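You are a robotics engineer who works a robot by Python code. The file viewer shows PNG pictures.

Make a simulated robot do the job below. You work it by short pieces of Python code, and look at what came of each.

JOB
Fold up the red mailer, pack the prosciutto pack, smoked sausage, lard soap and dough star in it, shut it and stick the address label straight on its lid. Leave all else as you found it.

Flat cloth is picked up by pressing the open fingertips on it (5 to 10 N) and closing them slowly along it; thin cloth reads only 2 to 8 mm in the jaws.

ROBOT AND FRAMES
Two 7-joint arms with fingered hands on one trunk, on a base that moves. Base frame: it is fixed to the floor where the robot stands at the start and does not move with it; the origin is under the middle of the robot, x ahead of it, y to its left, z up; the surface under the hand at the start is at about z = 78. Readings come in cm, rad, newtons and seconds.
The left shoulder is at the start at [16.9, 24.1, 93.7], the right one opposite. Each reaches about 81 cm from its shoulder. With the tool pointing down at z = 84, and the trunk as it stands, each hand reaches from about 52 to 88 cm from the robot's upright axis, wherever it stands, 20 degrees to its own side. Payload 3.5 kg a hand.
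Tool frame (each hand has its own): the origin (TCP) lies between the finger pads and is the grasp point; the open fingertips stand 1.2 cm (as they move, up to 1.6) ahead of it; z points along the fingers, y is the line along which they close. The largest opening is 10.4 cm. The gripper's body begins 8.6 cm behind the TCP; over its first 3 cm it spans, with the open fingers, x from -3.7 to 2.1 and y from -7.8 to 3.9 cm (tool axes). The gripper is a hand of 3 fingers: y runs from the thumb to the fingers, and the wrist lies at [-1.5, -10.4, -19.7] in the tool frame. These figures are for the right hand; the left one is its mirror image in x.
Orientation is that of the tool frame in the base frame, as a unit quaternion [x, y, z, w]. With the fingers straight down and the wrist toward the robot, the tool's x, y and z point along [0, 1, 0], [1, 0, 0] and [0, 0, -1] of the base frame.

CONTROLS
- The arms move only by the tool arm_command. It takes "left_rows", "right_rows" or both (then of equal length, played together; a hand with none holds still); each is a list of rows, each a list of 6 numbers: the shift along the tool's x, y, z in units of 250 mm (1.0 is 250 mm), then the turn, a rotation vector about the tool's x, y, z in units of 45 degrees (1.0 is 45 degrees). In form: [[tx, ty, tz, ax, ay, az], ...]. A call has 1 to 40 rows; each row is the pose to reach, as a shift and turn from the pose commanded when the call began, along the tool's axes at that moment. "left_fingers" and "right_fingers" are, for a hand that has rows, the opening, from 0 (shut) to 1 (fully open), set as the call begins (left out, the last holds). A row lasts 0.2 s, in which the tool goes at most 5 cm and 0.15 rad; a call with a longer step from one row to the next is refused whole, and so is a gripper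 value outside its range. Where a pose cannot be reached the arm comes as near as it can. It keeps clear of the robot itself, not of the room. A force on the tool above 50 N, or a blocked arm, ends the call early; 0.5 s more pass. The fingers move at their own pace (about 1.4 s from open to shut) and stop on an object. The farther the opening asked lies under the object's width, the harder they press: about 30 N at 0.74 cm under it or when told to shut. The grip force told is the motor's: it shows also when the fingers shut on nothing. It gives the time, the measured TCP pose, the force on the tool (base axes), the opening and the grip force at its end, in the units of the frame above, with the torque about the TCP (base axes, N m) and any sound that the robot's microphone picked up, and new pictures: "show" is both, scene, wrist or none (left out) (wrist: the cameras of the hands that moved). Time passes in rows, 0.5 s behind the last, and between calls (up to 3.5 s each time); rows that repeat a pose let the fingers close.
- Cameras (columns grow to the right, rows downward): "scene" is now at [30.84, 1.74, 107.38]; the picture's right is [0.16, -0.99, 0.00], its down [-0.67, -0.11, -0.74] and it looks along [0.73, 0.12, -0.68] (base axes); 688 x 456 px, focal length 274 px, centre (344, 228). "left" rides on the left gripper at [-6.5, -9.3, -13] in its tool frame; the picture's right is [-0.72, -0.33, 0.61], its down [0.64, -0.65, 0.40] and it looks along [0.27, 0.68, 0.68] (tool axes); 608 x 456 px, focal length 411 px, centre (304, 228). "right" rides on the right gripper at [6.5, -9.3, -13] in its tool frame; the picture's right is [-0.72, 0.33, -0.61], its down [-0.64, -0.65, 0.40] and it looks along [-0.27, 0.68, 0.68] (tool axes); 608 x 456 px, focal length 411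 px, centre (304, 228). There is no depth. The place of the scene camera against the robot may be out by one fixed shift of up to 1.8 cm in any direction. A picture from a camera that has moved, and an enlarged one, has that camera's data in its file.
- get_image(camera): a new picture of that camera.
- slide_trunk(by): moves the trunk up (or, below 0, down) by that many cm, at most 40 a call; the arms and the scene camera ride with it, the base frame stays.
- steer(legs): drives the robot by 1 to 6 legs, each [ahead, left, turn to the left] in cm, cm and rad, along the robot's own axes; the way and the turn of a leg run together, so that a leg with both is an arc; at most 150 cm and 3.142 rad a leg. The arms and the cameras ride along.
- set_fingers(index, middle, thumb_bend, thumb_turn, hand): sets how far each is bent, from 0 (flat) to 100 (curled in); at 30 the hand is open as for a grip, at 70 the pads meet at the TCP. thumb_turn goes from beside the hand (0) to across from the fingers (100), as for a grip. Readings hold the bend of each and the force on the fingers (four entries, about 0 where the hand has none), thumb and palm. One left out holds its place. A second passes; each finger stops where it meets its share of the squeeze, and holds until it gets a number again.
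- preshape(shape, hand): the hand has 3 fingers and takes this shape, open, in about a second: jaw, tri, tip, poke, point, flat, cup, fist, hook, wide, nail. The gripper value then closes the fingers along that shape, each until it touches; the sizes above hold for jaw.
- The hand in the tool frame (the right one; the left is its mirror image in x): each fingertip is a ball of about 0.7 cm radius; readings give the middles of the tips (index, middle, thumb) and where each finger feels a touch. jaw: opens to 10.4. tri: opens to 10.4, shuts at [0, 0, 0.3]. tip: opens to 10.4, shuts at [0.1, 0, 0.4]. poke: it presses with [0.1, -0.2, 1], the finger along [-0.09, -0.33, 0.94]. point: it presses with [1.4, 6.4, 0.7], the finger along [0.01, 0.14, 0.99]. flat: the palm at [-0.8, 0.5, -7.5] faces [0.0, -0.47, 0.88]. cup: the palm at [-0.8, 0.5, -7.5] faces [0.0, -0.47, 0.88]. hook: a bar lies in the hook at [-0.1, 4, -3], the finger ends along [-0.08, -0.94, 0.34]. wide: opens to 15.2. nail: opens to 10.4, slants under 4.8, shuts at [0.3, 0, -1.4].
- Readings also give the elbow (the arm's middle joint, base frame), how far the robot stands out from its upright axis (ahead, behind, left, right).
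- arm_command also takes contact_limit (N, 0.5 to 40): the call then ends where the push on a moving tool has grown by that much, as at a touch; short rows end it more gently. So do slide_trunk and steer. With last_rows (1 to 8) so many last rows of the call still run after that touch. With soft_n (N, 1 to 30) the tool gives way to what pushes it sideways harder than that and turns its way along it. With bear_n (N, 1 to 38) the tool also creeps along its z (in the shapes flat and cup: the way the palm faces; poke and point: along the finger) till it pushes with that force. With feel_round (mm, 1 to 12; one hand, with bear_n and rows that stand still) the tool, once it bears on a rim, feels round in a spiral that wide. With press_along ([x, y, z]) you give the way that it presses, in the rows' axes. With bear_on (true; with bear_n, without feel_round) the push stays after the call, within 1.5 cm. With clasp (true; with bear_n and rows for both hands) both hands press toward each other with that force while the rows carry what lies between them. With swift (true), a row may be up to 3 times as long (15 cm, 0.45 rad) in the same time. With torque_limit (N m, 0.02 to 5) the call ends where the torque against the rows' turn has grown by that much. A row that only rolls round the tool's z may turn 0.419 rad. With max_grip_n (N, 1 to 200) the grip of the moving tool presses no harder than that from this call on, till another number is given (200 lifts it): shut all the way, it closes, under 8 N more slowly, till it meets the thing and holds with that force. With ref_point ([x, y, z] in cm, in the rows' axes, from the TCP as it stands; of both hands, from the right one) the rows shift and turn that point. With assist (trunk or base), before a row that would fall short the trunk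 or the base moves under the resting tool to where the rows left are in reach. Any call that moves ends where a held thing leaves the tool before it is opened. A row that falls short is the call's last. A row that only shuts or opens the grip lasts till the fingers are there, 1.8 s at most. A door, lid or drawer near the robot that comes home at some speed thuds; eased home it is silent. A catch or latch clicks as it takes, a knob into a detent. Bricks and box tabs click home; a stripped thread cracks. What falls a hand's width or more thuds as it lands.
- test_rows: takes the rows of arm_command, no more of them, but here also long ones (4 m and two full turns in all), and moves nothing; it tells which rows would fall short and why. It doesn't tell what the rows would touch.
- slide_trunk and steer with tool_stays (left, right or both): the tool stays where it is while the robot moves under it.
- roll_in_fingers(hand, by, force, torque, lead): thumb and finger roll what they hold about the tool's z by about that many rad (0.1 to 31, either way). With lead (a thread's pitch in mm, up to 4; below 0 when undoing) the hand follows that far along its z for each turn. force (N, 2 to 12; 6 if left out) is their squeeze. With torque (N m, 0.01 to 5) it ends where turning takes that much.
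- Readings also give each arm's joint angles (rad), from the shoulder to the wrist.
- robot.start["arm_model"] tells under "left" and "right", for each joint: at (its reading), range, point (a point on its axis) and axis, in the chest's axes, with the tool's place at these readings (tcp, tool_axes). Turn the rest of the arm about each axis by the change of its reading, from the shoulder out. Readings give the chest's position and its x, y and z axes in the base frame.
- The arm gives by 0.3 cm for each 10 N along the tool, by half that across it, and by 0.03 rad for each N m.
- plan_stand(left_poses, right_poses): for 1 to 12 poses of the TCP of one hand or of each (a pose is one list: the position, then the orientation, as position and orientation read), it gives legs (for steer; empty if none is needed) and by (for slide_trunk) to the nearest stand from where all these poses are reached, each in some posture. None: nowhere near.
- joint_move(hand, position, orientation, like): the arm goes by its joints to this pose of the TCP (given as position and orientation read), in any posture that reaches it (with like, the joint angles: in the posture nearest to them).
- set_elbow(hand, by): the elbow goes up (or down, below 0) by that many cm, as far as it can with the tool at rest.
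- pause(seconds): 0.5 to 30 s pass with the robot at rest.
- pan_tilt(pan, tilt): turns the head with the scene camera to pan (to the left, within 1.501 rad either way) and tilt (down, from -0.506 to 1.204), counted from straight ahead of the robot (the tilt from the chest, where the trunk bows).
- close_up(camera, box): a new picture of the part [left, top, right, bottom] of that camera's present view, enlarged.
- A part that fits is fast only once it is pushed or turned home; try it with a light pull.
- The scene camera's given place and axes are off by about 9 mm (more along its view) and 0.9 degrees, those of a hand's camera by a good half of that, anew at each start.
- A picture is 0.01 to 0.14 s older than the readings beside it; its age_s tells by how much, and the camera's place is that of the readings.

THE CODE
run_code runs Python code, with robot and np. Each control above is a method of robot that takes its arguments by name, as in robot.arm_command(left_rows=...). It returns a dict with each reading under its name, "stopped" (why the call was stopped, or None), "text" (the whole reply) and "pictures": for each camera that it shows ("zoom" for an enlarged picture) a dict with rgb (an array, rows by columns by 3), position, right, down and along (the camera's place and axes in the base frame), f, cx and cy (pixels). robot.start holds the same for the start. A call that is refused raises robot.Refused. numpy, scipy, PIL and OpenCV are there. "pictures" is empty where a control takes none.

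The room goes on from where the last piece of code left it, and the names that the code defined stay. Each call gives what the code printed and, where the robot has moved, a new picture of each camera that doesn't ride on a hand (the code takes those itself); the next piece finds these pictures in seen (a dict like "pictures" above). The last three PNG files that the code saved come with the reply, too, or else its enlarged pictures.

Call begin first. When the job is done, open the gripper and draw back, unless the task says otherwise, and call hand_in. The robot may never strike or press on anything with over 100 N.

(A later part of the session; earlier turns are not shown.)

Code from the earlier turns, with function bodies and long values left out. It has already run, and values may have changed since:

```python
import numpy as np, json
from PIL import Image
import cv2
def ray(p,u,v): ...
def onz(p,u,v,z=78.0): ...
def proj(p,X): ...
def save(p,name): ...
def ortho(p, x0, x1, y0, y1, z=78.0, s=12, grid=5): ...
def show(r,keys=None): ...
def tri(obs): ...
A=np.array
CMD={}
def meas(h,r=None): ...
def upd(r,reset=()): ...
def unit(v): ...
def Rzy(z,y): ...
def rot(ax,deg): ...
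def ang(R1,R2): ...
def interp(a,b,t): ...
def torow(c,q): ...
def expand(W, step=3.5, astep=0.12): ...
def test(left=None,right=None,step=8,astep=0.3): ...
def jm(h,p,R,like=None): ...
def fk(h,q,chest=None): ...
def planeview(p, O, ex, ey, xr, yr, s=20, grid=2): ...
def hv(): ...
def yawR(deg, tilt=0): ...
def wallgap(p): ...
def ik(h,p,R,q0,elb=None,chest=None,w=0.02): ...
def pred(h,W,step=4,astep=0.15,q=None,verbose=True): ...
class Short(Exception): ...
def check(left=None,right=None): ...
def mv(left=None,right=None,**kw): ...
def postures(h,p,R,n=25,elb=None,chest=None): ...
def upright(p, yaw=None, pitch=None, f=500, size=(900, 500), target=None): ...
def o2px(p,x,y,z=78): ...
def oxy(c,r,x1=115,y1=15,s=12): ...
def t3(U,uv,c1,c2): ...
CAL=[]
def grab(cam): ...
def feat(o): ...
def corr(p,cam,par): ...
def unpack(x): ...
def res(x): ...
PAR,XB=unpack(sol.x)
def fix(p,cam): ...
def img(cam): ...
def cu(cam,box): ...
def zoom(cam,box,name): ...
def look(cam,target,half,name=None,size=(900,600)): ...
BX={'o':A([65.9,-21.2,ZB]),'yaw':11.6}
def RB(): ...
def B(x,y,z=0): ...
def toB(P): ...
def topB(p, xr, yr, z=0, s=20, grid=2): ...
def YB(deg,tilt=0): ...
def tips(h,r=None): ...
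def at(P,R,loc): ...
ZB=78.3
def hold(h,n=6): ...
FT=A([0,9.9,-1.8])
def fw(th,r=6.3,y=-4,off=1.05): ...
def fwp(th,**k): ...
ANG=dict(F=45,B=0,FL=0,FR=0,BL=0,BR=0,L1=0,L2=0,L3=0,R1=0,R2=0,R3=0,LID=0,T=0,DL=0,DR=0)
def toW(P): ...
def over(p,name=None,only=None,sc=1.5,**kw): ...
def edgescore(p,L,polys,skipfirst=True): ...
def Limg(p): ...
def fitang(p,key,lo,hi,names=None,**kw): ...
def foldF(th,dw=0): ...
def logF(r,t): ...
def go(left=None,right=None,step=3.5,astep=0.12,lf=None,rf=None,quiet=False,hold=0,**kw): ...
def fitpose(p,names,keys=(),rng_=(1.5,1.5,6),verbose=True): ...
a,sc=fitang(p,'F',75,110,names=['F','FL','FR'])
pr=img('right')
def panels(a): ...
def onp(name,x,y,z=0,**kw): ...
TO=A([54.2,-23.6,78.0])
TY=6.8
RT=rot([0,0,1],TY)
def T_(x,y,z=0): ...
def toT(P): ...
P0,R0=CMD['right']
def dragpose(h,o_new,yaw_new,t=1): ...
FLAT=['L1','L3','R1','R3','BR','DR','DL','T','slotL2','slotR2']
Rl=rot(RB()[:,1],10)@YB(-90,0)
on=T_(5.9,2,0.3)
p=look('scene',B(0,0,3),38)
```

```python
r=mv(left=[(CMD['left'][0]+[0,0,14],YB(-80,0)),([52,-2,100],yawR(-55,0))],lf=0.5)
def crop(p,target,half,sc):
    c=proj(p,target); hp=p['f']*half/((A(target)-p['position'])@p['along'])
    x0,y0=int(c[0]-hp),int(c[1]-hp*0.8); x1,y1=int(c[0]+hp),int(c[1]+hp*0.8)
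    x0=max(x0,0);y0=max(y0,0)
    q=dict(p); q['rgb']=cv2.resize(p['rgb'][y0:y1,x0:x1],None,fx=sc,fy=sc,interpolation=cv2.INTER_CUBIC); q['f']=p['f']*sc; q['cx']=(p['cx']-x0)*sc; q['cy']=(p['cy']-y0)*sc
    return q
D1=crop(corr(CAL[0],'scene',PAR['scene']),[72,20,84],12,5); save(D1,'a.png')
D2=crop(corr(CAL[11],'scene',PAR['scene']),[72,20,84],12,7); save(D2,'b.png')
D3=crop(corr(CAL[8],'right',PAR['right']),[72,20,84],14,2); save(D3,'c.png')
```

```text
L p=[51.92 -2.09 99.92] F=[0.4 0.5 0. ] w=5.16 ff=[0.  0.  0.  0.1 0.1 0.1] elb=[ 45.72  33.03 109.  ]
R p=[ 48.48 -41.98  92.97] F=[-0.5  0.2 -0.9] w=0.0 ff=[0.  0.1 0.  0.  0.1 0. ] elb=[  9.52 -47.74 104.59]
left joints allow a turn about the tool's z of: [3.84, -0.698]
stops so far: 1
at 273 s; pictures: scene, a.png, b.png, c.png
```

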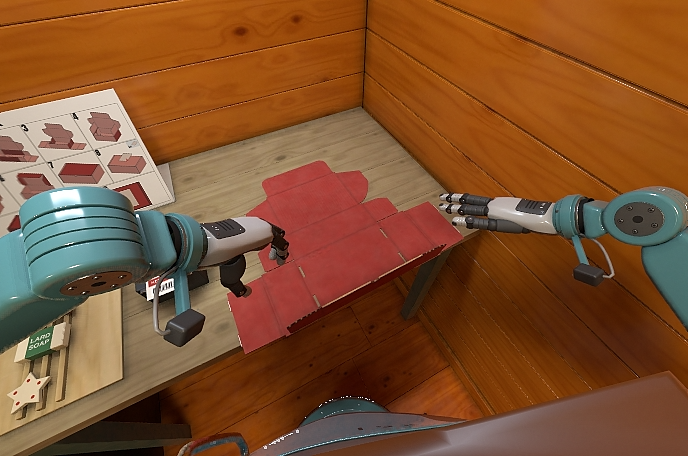

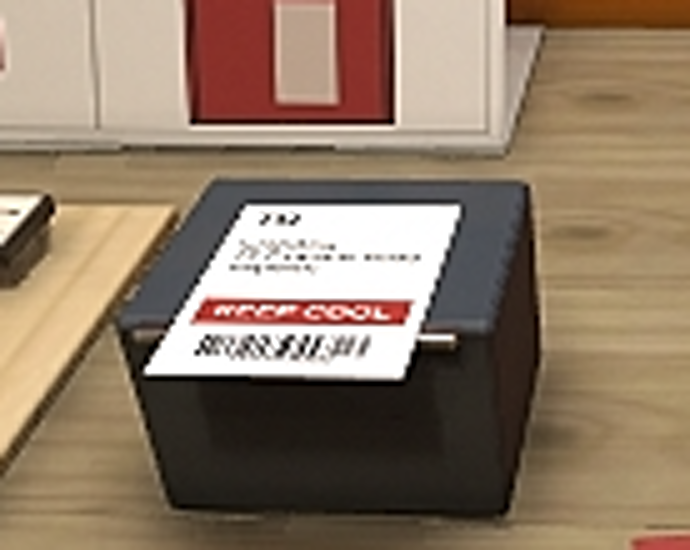

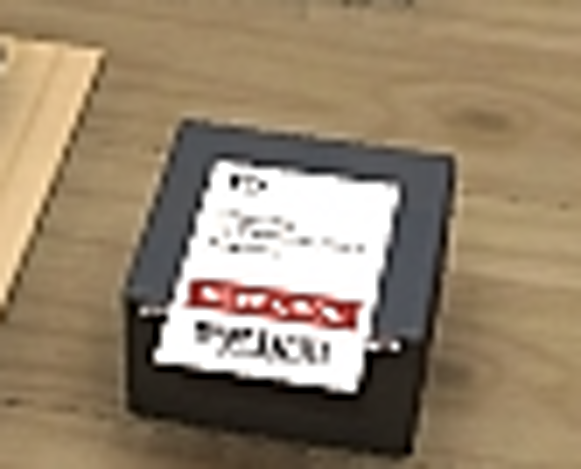

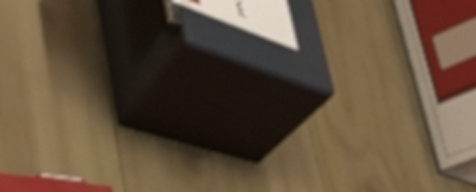

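```python
for n,o in dict(topFR=[(D1,493,330),(D2,424,345),(D3,186,52)],topBR=[(D1,530,183),(D2,457,158),(D3,333,94)],botFR=[(D1,510,515),(D2,412,455),(D3,120,123)],topFL=[(D1,118,325),(D2,125,295)],
   labFL=[(D1,143,376),(D2,153,362)],labFR=[(D1,405,380),(D2,358,394)],labBR=[(D1,461,205),(D2,400,183),(D3,298,50)],labBL=[(D1,247,205),(D2,217,160)]).items():
    X,e=tri(o); print(n,X,toT(X),toB(X),e)
r=upd(robot.preshape(shape='nail',hand='left'))
r=mv(left=([55,-8,108],yawR(-95,0)),lf=0.35,hold=4); print(r['left_fingertips'],r['left_bend'])
upd(robot.pan_tilt(pan=0.0,tilt=0.55))
ims=[]
for o in [0.45,0.35,0.2]:
    r=go(left=CMD['left'],lf=o,hold=4,quiet=True); print(o,r['left_fingertips'],r['left_bend'],r['left_width'])
    P,R=meas('left'); p=look('scene',P+[0,0,2],9); ims.append(planeview(p,P,R[:,1],R[:,2],(-7,7),(-7,2),s=36,grid=1))
Image.fromarray(np.hstack(ims)).save('a.png')
```

```text
topFR [67.09 13.33 85.06] [17.17 35.14  7.06] [12.46 31.67  6.76] [array([1.9, 7.1]), array([ 1.3, -2.7]), array([ 1.2, -2.9])]
topBR [77.29 14.58 85.52] [27.45 35.18  7.52] [22.73 31.33  7.22] [array([0.1, 1. ]), array([0. , 0.8]), array([ 1.1, -0.6])]
botFR [66.75 13.29 78.57] [16.83 35.14  0.57] [12.11 31.68  0.27] [array([-0.7, -2.9]), array([-0.6,  2.6]), array([0.4, 0.7])]
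topFL [65.45 24.99 85.41] [16.92 46.91  7.41] [12.63 43.44  7.11] [array([ 0., -0.]), array([-0.,  0.])]
labFL [62.29 22.64 85.65] [13.51 44.96  7.65] [ 9.15 41.61  7.35] [array([-1. ,  0.7]), array([ 0.8, -0.5])]
labFR [63.11 14.92 85.75] [13.41 37.19  7.75] [ 8.77 33.85  7.45] [array([-0.2,  0.1]), array([ 0.2, -0.1])]
labBR [74.7  16.41 85.74] [25.1  37.3   7.74] [20.45 33.54  7.44] [array([1. , 0.6]), array([-1. ,  2.1]), array([ 1.8, -0.8])]
labBL [73.84 24.04 85.66] [25.15 44.98  7.66] [20.78 41.21  7.36] [array([ 0.7, -0.4]), array([-0.6,  0.3])]
L p=[ 54.9   -8.19 107.77] F=[-0.7  0.5  0.4] w=3.68 ff=[0.  0.1 0.  0.  0.1 0. ] elb=[ 52.09  25.98 114.37]
R p=[ 48.47 -41.96  93.  ] F=[-0.8  0.  -0.2] w=0.0 ff=[0.  0.1 0.  0.1 0.  0.1] elb=[  9.52 -47.74 104.59]
left joints allow a turn about the tool's z of: [2.967, -3.491]
stops so far: 1
[[-0.21, 2.52, -1.39], [0.99, -0.39, -4.75], [-0.1, -2.63, -1.47]] [67.0, 93.0, 45.0, 100.0]
0.45 [[-0.06, 3.01, -1.37], [0.99, -0.39, -4.75], [-0.15, -3.07, -1.38]] [61.0, 93.0, 39.0, 100.0] 4.66
0.35 [[-0.1, 2.62, -1.35], [0.99, -0.39, -4.75], [-0.19, -2.53, -1.49]] [66.0, 93.0, 47.0, 100.0] 3.62
0.2 [[-0.23, 1.85, -1.33], [0.99, -0.39, -4.75], [-0.17, -1.91, -1.49]] [72.0, 93.0, 50.0, 100.0] 2.13
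at 283 s; pictures: scene, a.png
```

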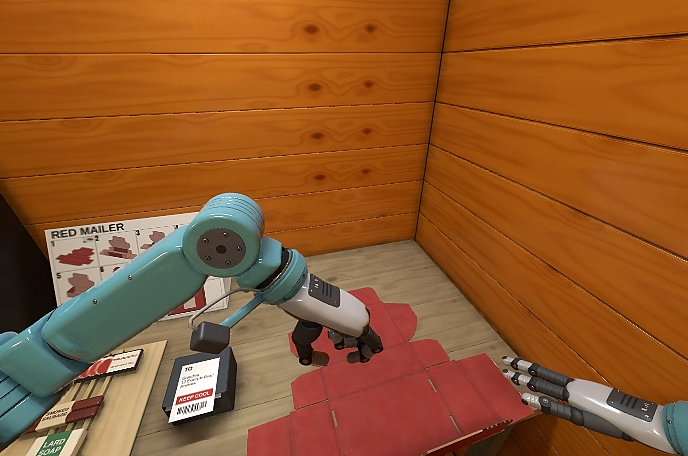

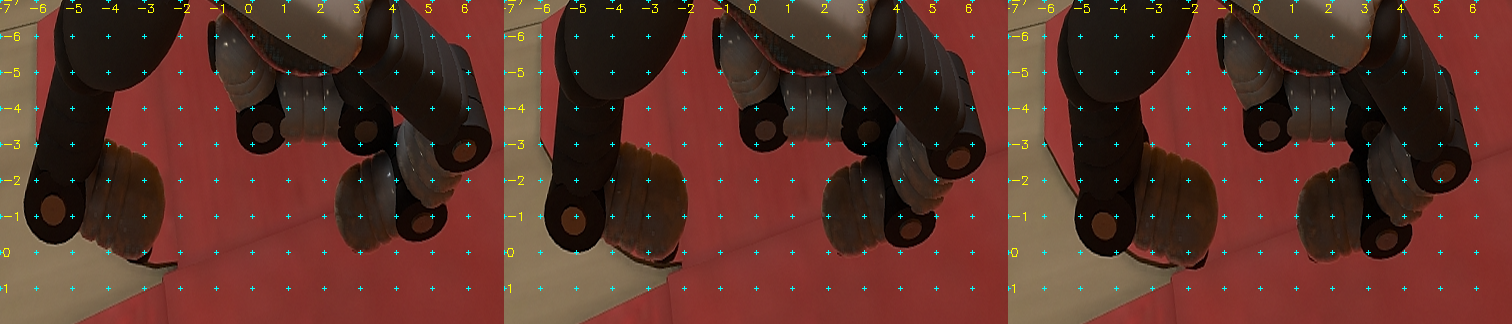

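```python
upd(robot.pan_tilt(pan=0.0,tilt=0.95))
r=mv(left=([58,2,99],yawR(-70,0)),lf=0.3,quiet=True)
r=upd(robot.preshape(shape='jaw',hand='right'))
r=mv(right=([54,-26,98],YB(10,0)),rf=0.15)
r=robot.steer(legs=[[7,1,0]]); upd(r,['left','right']); show(r); print(r['robot x, y, heading'],r['chest position'])
W=[(B(3,-3,14),YB(0,0)),(B(3,-3,1.6),YB(0,0))]
pred('right',W)
r=mv(right=W); print(toB(tips('right')),r['right_joint angles'])
p=look('scene',B(8,0,3),38); fitpose(p,['L1','L3','DR','DL','T','BL','slotL2'],rng_=(0.6,0.6,2)); over(p,'a.png'); print(toT(BX['o']))
```

```text
resync left 0.46 0.012
L p=[57.81  1.87 98.64] F=[-0.1 -0.2  0.9] w=3.11 ff=[0.  0.  0.1 0.  0.1 0.1] elb=[ 44.74  36.52 111.22]
R p=[ 53.93 -25.65  97.87] F=[-0.3  0.4 -1. ] w=1.49 ff=[0. 0. 0. 0. 0. 0.] elb=[ 25.99 -42.26 100.83]
right joints allow a turn about the tool's z of: [0.698, -3.84]
stops so far: 1
L p=[64.77  1.77 98.67] F=[ 0.  -0.1 -0.6] w=3.11 ff=[0.  0.  0.1 0.1 0.  0. ] elb=[ 51.73  36.54 111.22]
R p=[ 60.91 -25.75  97.75] F=[-0.1 -0.2  0. ] w=1.49 ff=[0.  0.  0.1 0.  0.1 0. ] elb=[ 33.33 -42.37 100.75]
stops so far: 1
[23.19, -4.13, -0.155] [26.52, -4.42, 126.49]
right err 0.00 0.000 wall 21.6 q [ 0.16  0.34 -0.57  1.88  0.11 -1.13  0.36] elb [ 27.94 -37.74  97.64] wrist [ 53.02 -25.49  99.62]
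L p=[64.75  1.78 98.7 ] F=[-0.2  0.1 -0.9] w=3.11 ff=[0.1 0.1 0.1 0.  0.1 0. ] elb=[ 51.73  36.54 111.22]
R p=[ 63.24 -22.41  80.01] F=[-0.3  0.9  0.4] w=1.49 ff=[0.  0.1 0.  0.  0.  0. ] elb=[ 27.86 -37.51  97.65]
right joints allow a turn about the tool's z of: [0.698, -3.665]
stops so far: 1
[[ 4.7  -2.42  1.29]
 [ 4.63 -4.1   1.33]
 [ 1.55 -3.1   1.42]] [0.155, 0.339, -0.567, 1.878, 0.112, -1.127, 0.358]
fit [ 59.72 -19.84  78.3 ] 8.77 {} score 0.40
[5.92 3.08 0.3 ]
at 292 s; pictures: scene, a.png
```

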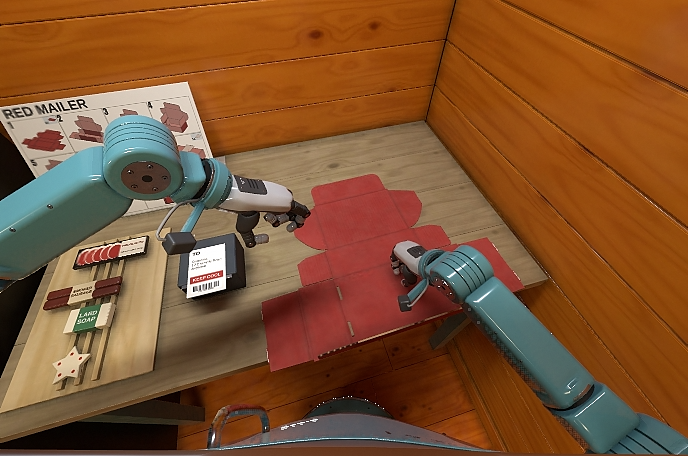

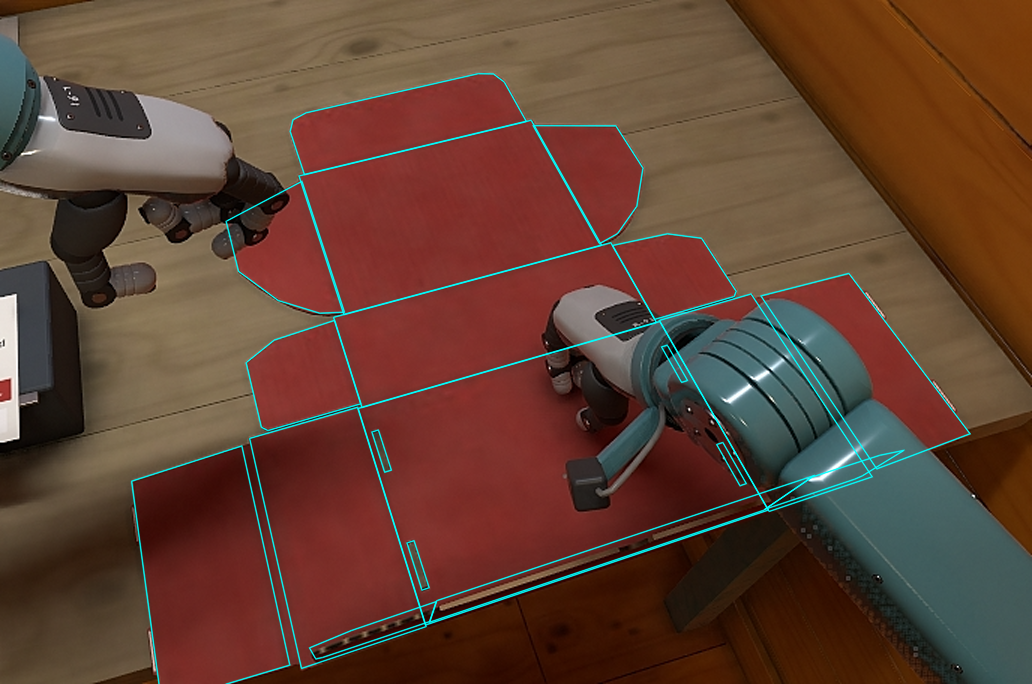

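```python
r=hold('right',16)
r=upd(robot.set_fingers(index=100,middle=100,hand='left')); print(r['left_fingertips'],r['left_bend'])
TH=A(r['left_fingertips'][2])
Rl=YB(-80,0)
W=[at(B(25.5,20.3,12),Rl,TH),at(B(25.5,20.3,1.6),Rl,TH)]
pred('left',W)
r=mv(left=W); print(toB(tips('left')))
r=go(left=at(B(25.5,20.3,0.0),Rl,TH),step=0.2,contact_limit=2.0); print(toB(tips('left')))
p=look('scene',B(25,19,1),10,'a.png'); pl=look('left',B(25.5,19.5,0.5),6,'b.png')
```

```text
L p=[64.64  1.77 98.75] F=[ 0.4 -0.4  0.4] w=3.11 ff=[0.  0.  0.1 0.  0.  0. ] elb=[ 51.73  36.54 111.22]
R p=[ 63.21 -22.32  79.51] F=[-2.5 -1.4 14.9] w=1.6 ff=[ 0.1  0.1  0.   0.  15.   0. ] elb=[ 28.15 -37.47  97.54]
right joints allow a turn about the tool's z of: [0.698, -3.491]
stops so far: 1
[[-0.51, -1.03, -4.3], [0.86, -0.74, -5.7], [-0.02, -2.44, -1.47]] [92.0, 100.0, 50.0, 100.0]
left err 0.00 0.000 wall 64.5 q [ 0.94  0.26 -0.88  0.67  1.39 -0.9  -1.1 ] elb [ 56.04  21.08 107.97] wrist [80.69 12.19 98.15]
L p=[82.61  1.96 78.48] F=[0.6 0.6 0.1] w=3.16 ff=[0.  0.  0.  0.  0.  0.1] elb=[ 55.96  21.05 108.21]
R p=[ 63.6  -22.21  79.56] F=[ 5.7 -0.1 15.9] w=1.72 ff=[ 0.1  0.   0.   0.1 16.2  0. ] elb=[ 28.18 -37.17  97.28]
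left joints allow a turn about the tool's z of: [0.175, -2.269]
stops so far: 1
[[25.29 18.51  5.93]
 [26.69 18.95  5.87]
 [25.51 20.45  1.64]]
STOPPED: stopped in row 8 (left hand): the force on the tool changed by as much as was asked; the commanded pose now lies on the row's line, as far along as the tool got
L p=[82.5   1.88 77.25] F=[-0.2  1.1  0.6] w=3.14 ff=[0.1 0.1 0.2 0.  0.  0. ] elb=[ 56.29  19.96 107.72]
R p=[ 63.58 -22.16  79.56] F=[ 5.   1.  16.7] w=1.71 ff=[ 0.1  0.1  0.1  0.  16.3  0.1] elb=[ 28.18 -37.17  97.28]
left joints allow a turn about the tool's z of: [0.0, -2.094]
stops so far: 1
stopped in row 8 (left hand): the force on the tool changed by as much as was asked; the commanded pose now lies on the row's line, as far along as the tool got
[[25.15 18.43  4.7 ]
 [26.56 18.88  4.65]
 [25.38 20.39  0.42]]
at 298 s; pictures: scene, a.png, b.png
```

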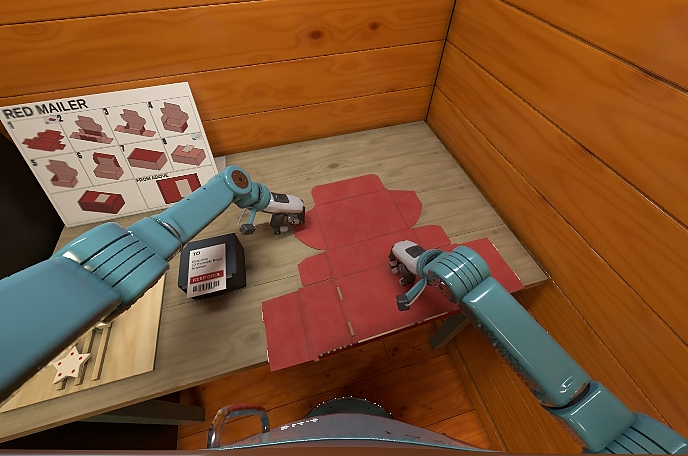

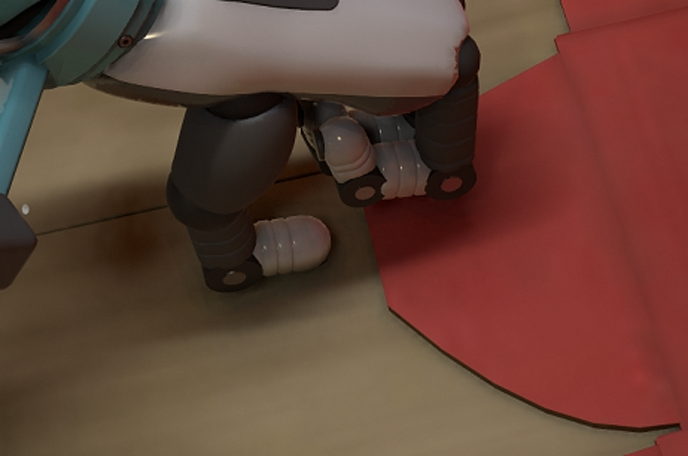

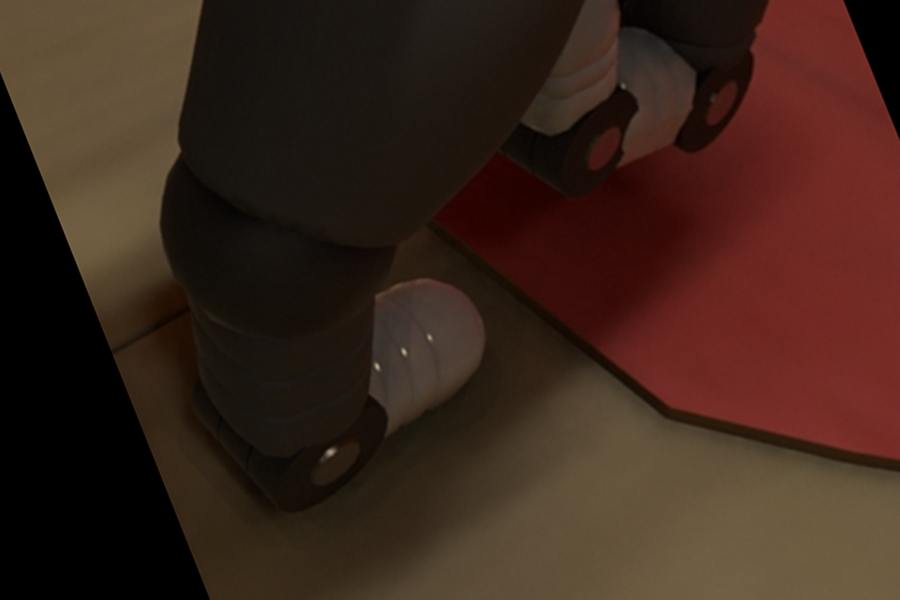

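```python
r=hold('left',2.5); print(toB(tips('left'))[2])
for i in range(8):
    r=go(left=(CMD['left'][0]+RB()@[0,-0.35,0],None),step=0.12,hold=3,bear_n=2.5,quiet=True)
    F=A(r['left_force'])@RB(); print(toB(tips('left'))[2],F,r['left_finger forces'])
    if F[1]>4: break
p=look('scene',B(25,19,1),10,'a.png'); pl=look('left',B(25.5,18.5,0.5),6,'b.png')
```

```text
L p=[82.47  1.88 77.21] F=[0.3 0.9 2.5] w=3.13 ff=[0.  0.  0.  0.  2.5 0. ] elb=[ 56.15  19.63 107.64]
R p=[ 63.5  -22.12  79.59] F=[ 3.3  1.3 16.4] w=1.91 ff=[ 2.5  0.   0.1  0.  13.8  0. ] elb=[ 28.18 -37.17  97.28]
left joints allow a turn about the tool's z of: [0.0, -2.094]
stops so far: 1
[25.35 20.39  0.38]
[25.07 20.01  0.4 ] [ 0.59 -0.09  2.  ] [0.0, 0.1, 0.0, 0.0, 2.0, 0.1]
[25.34 19.53  0.49] [0.94 0.87 1.9 ] [0.1, 0.1, 0.1, 0.0, 2.4, 0.0]
[25.09 19.23  0.49] [0.41 0.04 2.8 ] [0.0, 0.0, 0.1, 0.0, 2.1, 0.0]
[25.01 18.85  0.43] [ 0.36 -0.97  0.4 ] [0.0, 0.0, 0.0, 0.1, 0.7, 0.0]
[25.21 18.71  0.58] [-0.33  3.79  2.8 ] [0.1, 0.0, 0.0, 0.0, 4.9, 0.0]
[25.21 18.43  0.51] [0.15 4.23 2.7 ] [0.1, 0.1, 0.0, 0.1, 6.3, 0.0]
at 309 s; pictures: scene, a.png, b.png
```

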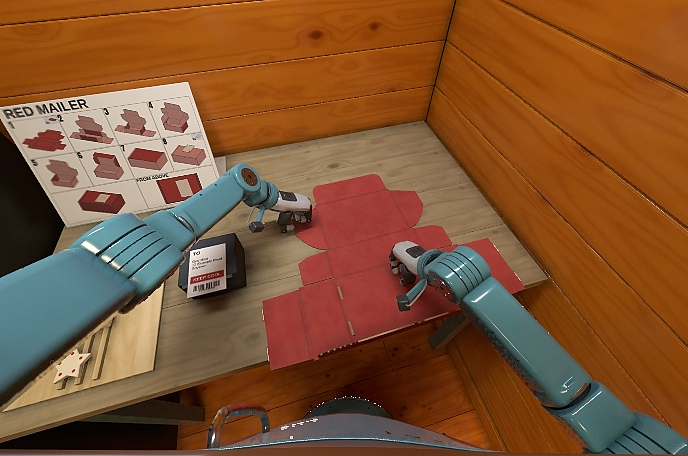

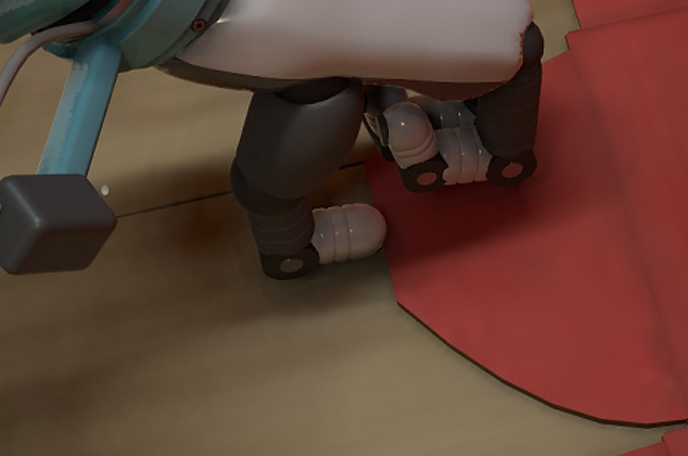

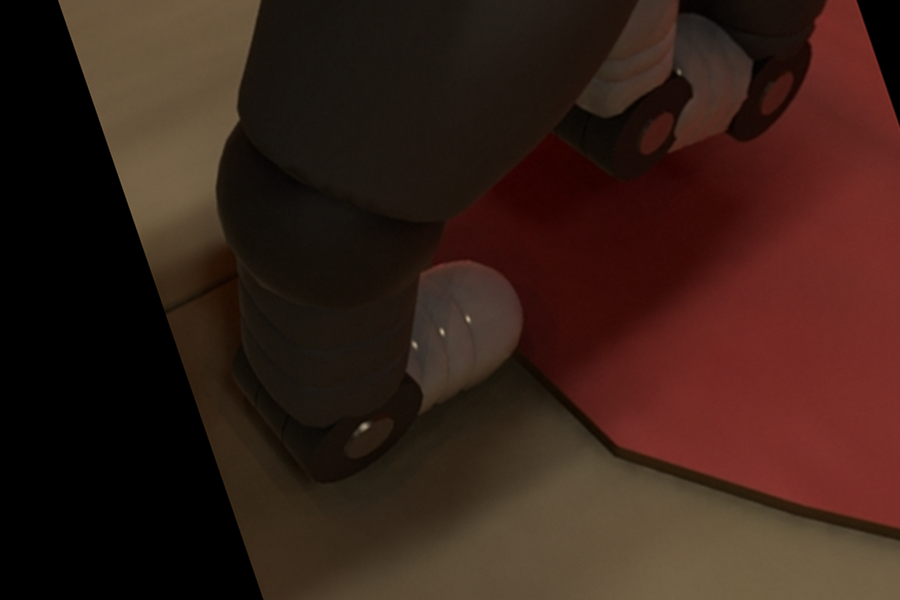

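```python
r=go(left=[(CMD['left'][0]+RB()@[0,-0.3,0.4],None),(CMD['left'][0]+RB()@[0,-0.6,1.6],None)],step=0.2,hold=3)
print(toB(tips('left'))[2],A(r['left_force'])@RB())
p=look('scene',B(25,19,1),10,'a.png'); pl=look('left',B(25.5,18,1.5),6,'b.png')
```

```text
L p=[82.88 -0.42 78.77] F=[0.6 4.2 0.4] w=3.27 ff=[0.1 0.1 0.  0.  3.9 0. ] elb=[ 56.71  18.81 108.72]
R p=[ 63.21 -22.24  79.53] F=[-2.  -2.  16.6] w=1.79 ff=[ 0.1  0.   0.   0.  16.9  0. ] elb=[ 28.07 -37.49  97.3 ]
left joints allow a turn about the tool's z of: [0.0, -2.094]
stops so far: 1
[25.28 18.05  1.95] [1.23 4.06 0.4 ]
at 312 s; pictures: scene, a.png, b.png
```

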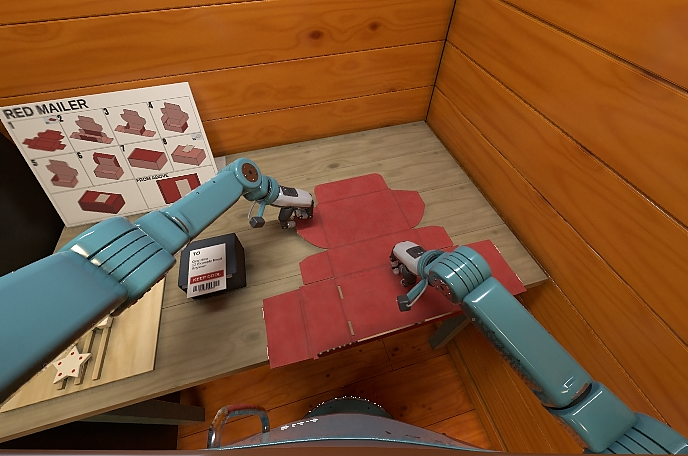

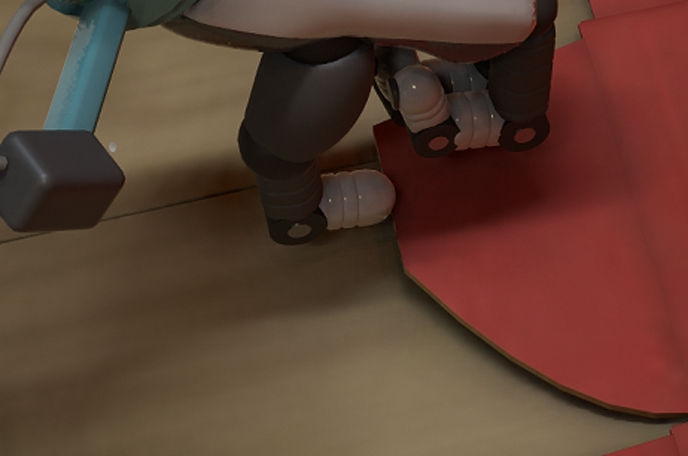

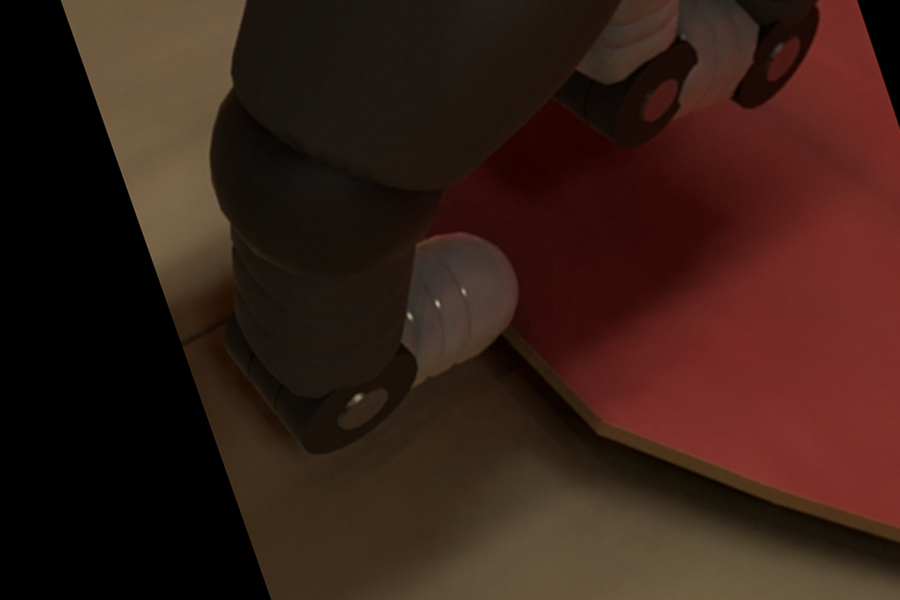

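```python
r=hold('right',24)
p=look('scene',B(8,0,3),38); ANG['DL']=12; fitpose(p,['L1','L3','DR','T','BL','slotL2','R3'],rng_=(0.6,0.6,2))
T0=toB(tips('left'))[2]; print(T0)
C=A([11.1,-0.15]); d=T0[1:]-C; rad=np.hypot(*d); th=np.degrees(np.arctan2(d[1],d[0])); print(rad,th)
cur=T0.copy()
for i in range(7):
    th+=7; t=np.radians(th); new=A([T0[0],C[0]+rad*np.cos(t),C[1]+rad*np.sin(t)])
    r=go(left=(CMD['left'][0]+RB()@(new-cur),None),step=0.25,hold=4,quiet=True); cur=new
    F=A(r['left_force'])@RB(); Fr=F[1]*np.cos(t)+F[2]*np.sin(t); Fn=F[1]*np.sin(t)-F[2]*np.cos(t)
    print(round(th),toB(tips('left'))[2],'F',F,'rad %.1f nrm %.1f'%(Fr,Fn),r['left_finger forces'],round(rad,2))
    if r['left_finger forces'][4]<0.3: break
    rad+=np.clip((Fr-4.5)*0.03,-0.12,0.15)
p=look('scene',B(25,15,3),13,'a.png'); pl=look('left',B(25.5,15,5),7,'b.png')
```

```text
L p=[82.85 -0.43 78.8 ] F=[ 0.6  3.5 -0.3] w=3.27 ff=[0.  0.1 0.  0.1 3.5 0. ] elb=[ 56.71  18.81 108.72]
R p=[ 63.21 -22.22  79.57] F=[-4.1 -3.6 25.8] w=1.54 ff=[ 0.   0.   0.1  0.  25.5  0. ] elb=[ 28.08 -37.62  97.67]
right joints allow a turn about the tool's z of: [0.698, -3.491]
stops so far: 1
fit [ 59.65 -20.03  78.3 ] 7.47 {} score 0.39
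[24.92 18.81  1.98]
7.993959482782889 15.445118154859117
22 [25.07 18.65  2.72] F [ 0.97  5.12 -0.7 ] rad 4.5 nrm 2.6 [0.1, 0.0, 0.0, 0.1, 5.2, 0.1] 7.99
29 [24.92 17.67  3.84] F [-1.04 -0.27 -0.6 ] rad -0.5 nrm 0.4 [0.0, 0.1, 0.0, 0.0, 0.0, 0.1] 7.99
at 317 s; pictures: scene, a.png, b.png
```

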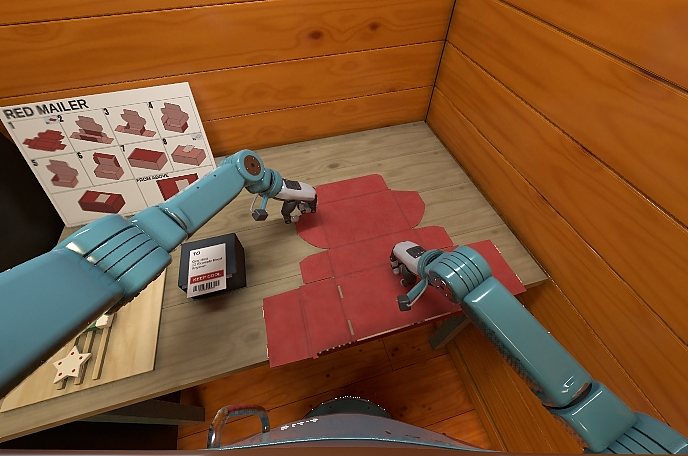

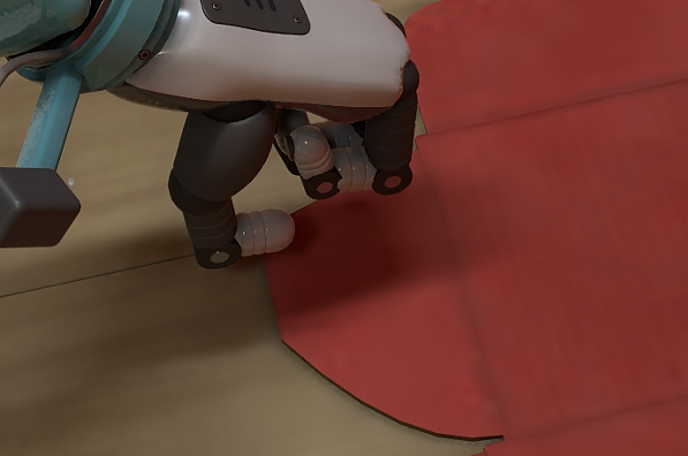

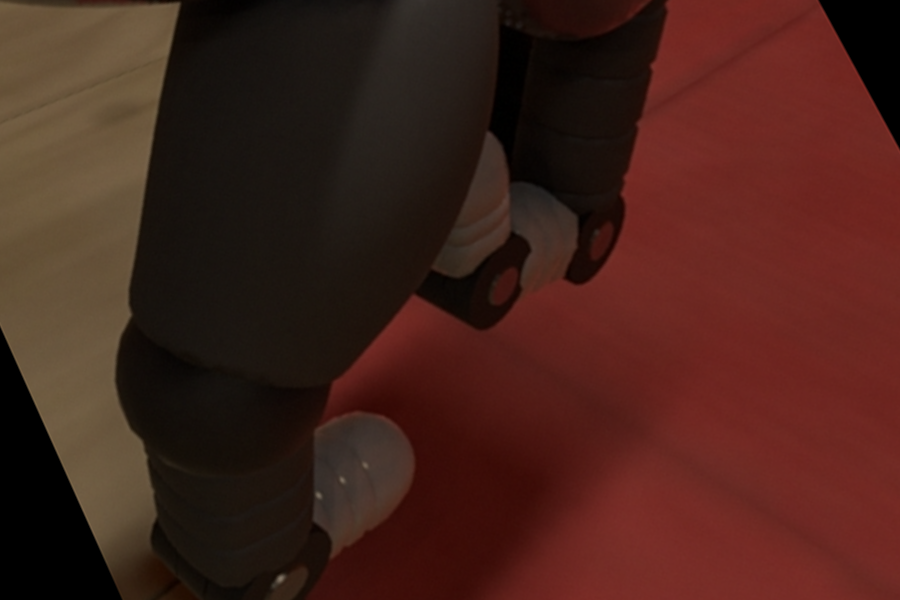

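```python
ANG['DL']=0
r=mv(left=[(CMD['left'][0]+[-2,1,8],None),([72,6,98],yawR(-55,0))],quiet=True)
r=mv(right=(CMD['right'][0]+[0,0,2.0],None),quiet=True)
Rr=rot(RB()[:,1],10)@YB(90,0)
W=[(B(1,-2,3),YB(45,0)),(B(-2,-1,2.3),Rr)]
pred('right',W); print(check(right=W))
p=look('scene',B(8,0,3),38); fitpose(p,['L1','L3','DR','T','BL','DL','slotL2','R3'],rng_=(0.6,0.6,2)); print(toT(BX['o']))
a,sc=fitang(p,'F',72,100,names=['F','FL']); print(a,sc); over(p,'a.png',F=a)
```

```text
resync right 1.13 0.003
right err 0.00 0.000 wall 16.7 q [ 0.64  0.48 -0.88  1.44  1.38 -1.43 -1.2 ] elb [ 38.98 -42.84 103.69] wrist [ 64.02 -31.    99.77]
(True, 'every row is in reach\nright fingertips at the last pose, as now bent (base frame): [[57.0, -19.9, 80.3], [58.6, -19.6, 79.9], [57.8, -22.9, 80.3]]')
fit [ 59.65 -19.97  78.3 ] 7.22 {} score 0.42
[5.84 2.95 0.3 ]
75.5 0.35
at 320 s; pictures: scene, a.png
```

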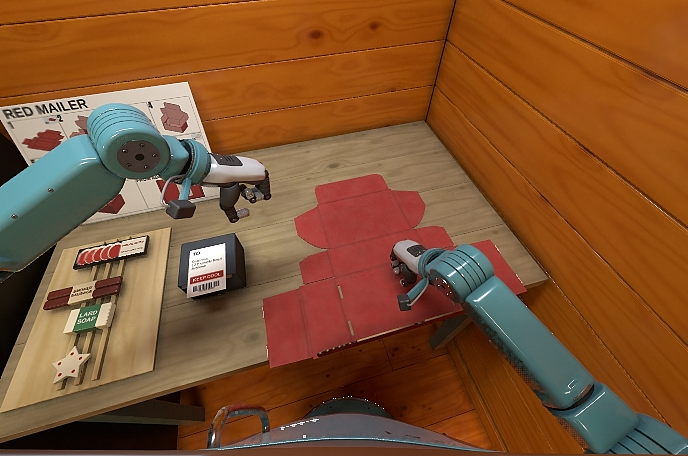

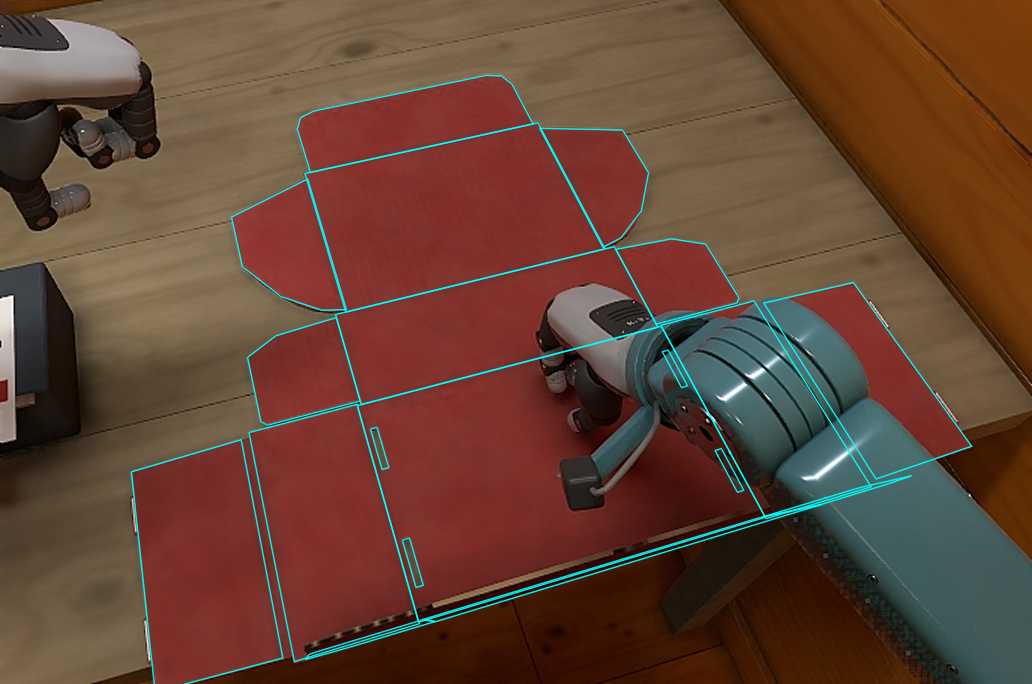

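```python
ANG['F']=84
r=mv(right=[(B(3,-3,3),YB(0,0)),(B(1,-2,3),YB(45,0)),(B(-2,-1,2.3),Rr)],quiet=True)
r=mv(right=(B(-4.5,0,1.9),Rr),rf=1.0,step=1,hold=5,quiet=True); print(toB(tips('right')))
r=mv(right=(B(-9.4,0,1.9),Rr),step=0.4); print(toB(tips('right')))
BX['o']=B(-3,0)
p=look('scene',B(8,0,3),38); fitpose(p,['L1','L3','DR','T','BL','DL','slotL2','R3'],rng_=(1,1,3)); print(toT(BX['o'])); over(p,'a.png'); print(toB(tips('right')))
```

```text
[[-5.09  5.54  1.46]
 [-3.45  5.9   1.19]
 [-4.39 -5.94  1.45]]
L p=[72.23  5.83 97.9 ] F=[ 0.5 -1.1  0.4] w=3.11 ff=[0.  0.  0.1 0.1 0.  0.1] elb=[ 50.87  37.15 111.19]
R p=[ 50.42 -21.14  80.14] F=[0.  1.5 0.2] w=9.57 ff=[0.4 0.  0.1 0.1 0.1 0.1] elb=[ 33.53 -46.4  103.61]
right joints allow a turn about the tool's z of: [2.618, -2.618]
stops so far: 1
[[-9.96  5.89  1.81]
 [-8.32  5.91  1.33]
 [-9.29 -5.92  1.57]]
fit [ 57.3  -19.91  78.3 ] 8.57 {} score 0.37
[3.51 3.3  0.3 ]
[[-7.5   5.71  1.81]
 [-5.86  5.69  1.33]
 [-7.11 -6.12  1.57]]
at 329 s; pictures: scene, a.png
```

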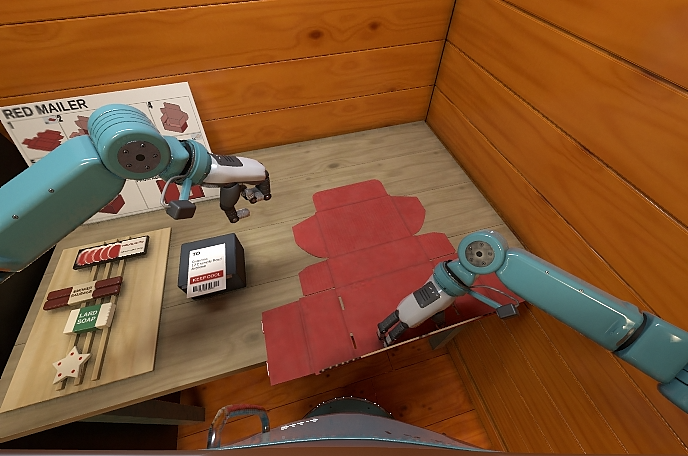

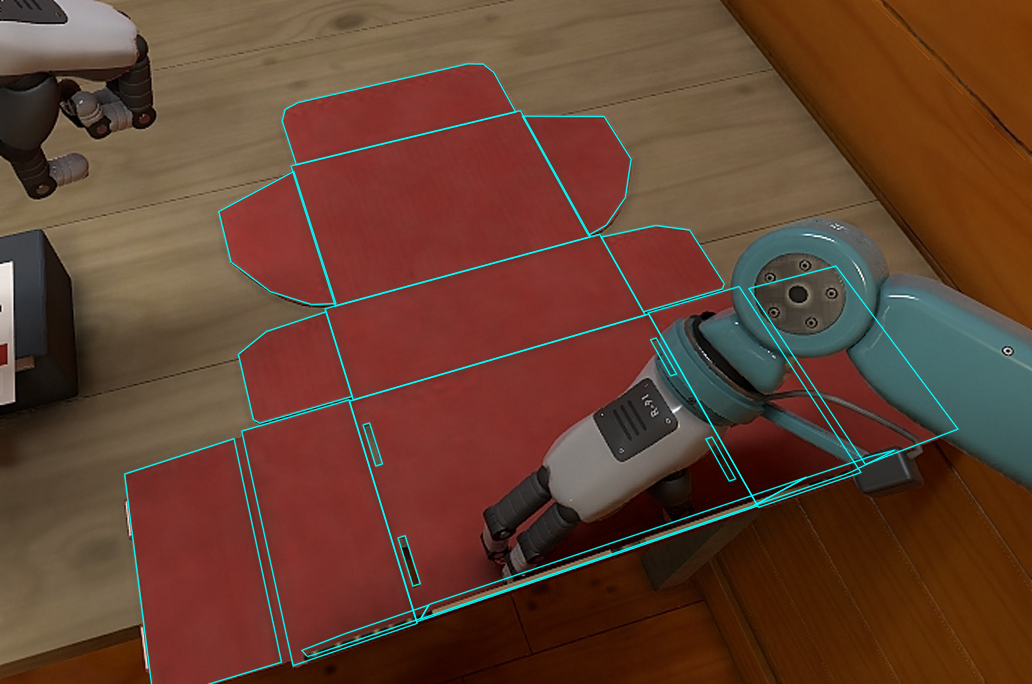

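```python
r=robot.slide_trunk(by=-5,tool_stays='both'); upd(r,['left','right']); show(r); print(r['chest position'])
r=upd(robot.preshape(shape='flat',hand='left')); print(r['left_fingertips'])
FTL=A(r['left_fingertips'][:2]).mean(0)
Rl=YB(-68,8)
W=[at(B(32,14,12),Rl,FTL),at(B(33,13.5,1.3),Rl,FTL)]
q=pred('left',W+[at(B(35,7.5,1.3),Rl,FTL)])
r=mv(left=W); print(toB(tips('left')))
p=look('scene',B(25,5,3),26); over(p,'a.png')
```

```text
L p=[72.21  5.84 97.92] F=[0.2 0.1 0.7] w=3.11 ff=[0.  0.  0.  0.1 0.  0. ] elb=[ 53.1   37.65 108.  ]
R p=[ 50.43 -21.13  80.15] F=[-0.2 -0.2 -0.5] w=9.74 ff=[0.  0.  0.1 0.  0.1 0.1] elb=[ 34.76 -48.11  99.9 ]
stops so far: 1
[27.63, -4.68, 121.62]
[[-1.11, 8.94, -1.81], [1.11, 10.19, -1.59], [-4.86, 5.11, -4.43]]
left err 0.00 0.000 wall 64.7 q [ 0.89  0.34 -0.81  0.89  1.32 -0.76 -0.84] elb [ 55.95  23.5  101.92] wrist [80.73 12.71 94.66]
L p=[83.06  6.41 76.61] F=[-0.1  0.1 -0.1] w=0.01 ff=[0.1 0.  0.  0.1 0.  0. ] elb=[ 52.91  29.68 101.08]
R p=[ 50.39 -21.13  80.14] F=[ 0.   0.4 -0.1] w=9.74 ff=[0. 0. 0. 0. 0. 0.] elb=[ 34.36 -48.04  99.61]
left joints allow a turn about the tool's z of: [0.698, -2.793]
stops so far: 1
[[31.86 13.26  2.04]
 [34.2  13.1   1.62]
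 [27.58 16.05  3.77]]
at 338 s; pictures: scene, a.png
```

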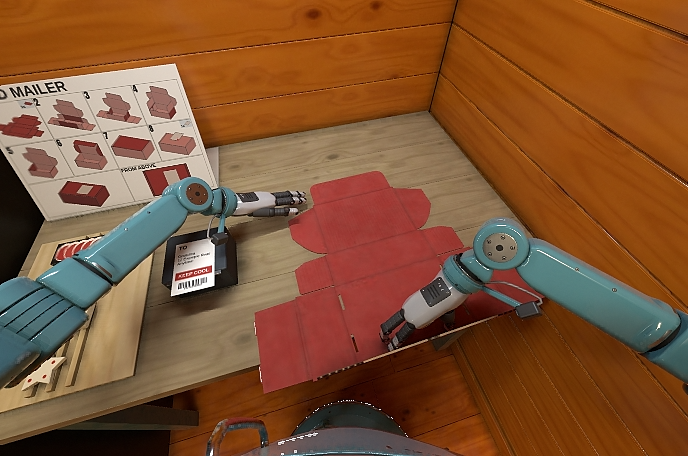

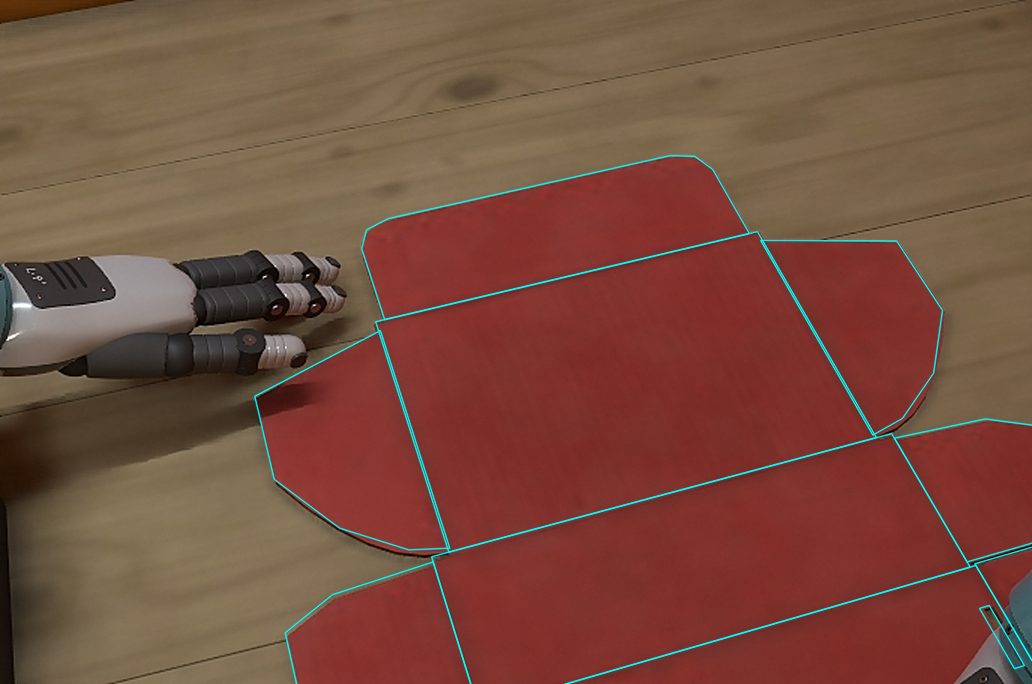

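```python
Rl=YB(-76,8)
r=mv(left=at(B(36,13.2,0.9),Rl,FTL),quiet=True,step=1); print(toB(tips('left')),r['left_joint angles'])
r=mv(right=(CMD['right'][0]+RB()@[0.35,0,0],None),quiet=True,step=1)
for i in range(7):
    r=go(right=(CMD['right'][0]+[0,0,-0.25],None),step=0.15,hold=3,quiet=True); print(toB(tips('right'))[:,2],A(r['right_force'])@RB(),r['right_finger forces'])
p=look('scene',B(18,3,3),32); over(p,'a.png'); pl=img('left'); save(upright(pl,f=420),'b.png')
```

```text
[[34.81 13.06  1.69]
 [37.1  12.57  1.27]
 [30.97 16.42  3.42]] [0.979, 0.353, -0.738, 0.606, 1.574, -0.941, -1.314]
[1.52 1.12 1.38] [-0.03 -0.2  -0.3 ] [0.0, 0.0, 0.1, 0.0, 0.0, 0.0]
[1.29 0.88 1.22] [ 0.58 -0.19  2.  ] [0.1, 2.6, 0.1, 0.1, 0.0, 0.1]
[1.28 0.88 1.14] [-1.33 -1.42  4.1 ] [0.1, 4.7, 0.1, 0.0, 0.0, 0.0]
[1.02 0.61 0.83] [-0.24 -2.29  6.8 ] [0.1, 6.9, 0.0, 0.0, 0.0, 0.0]
[0.79 0.38 0.62] [-1.12 -2.06  6.  ] [0.1, 6.4, 0.0, 0.0, 0.0, 0.1]
[ 0.41 -0.06  0.24] [-0.05 -1.    5.3 ] [0.0, 5.5, 0.1, 0.0, 0.0, 0.1]
[ 0.06 -0.33 -0.08] [-1.42 -0.7   5.2 ] [0.0, 4.6, 0.0, 0.0, 0.0, 0.0]
at 352 s; pictures: scene, a.png, b.png
```

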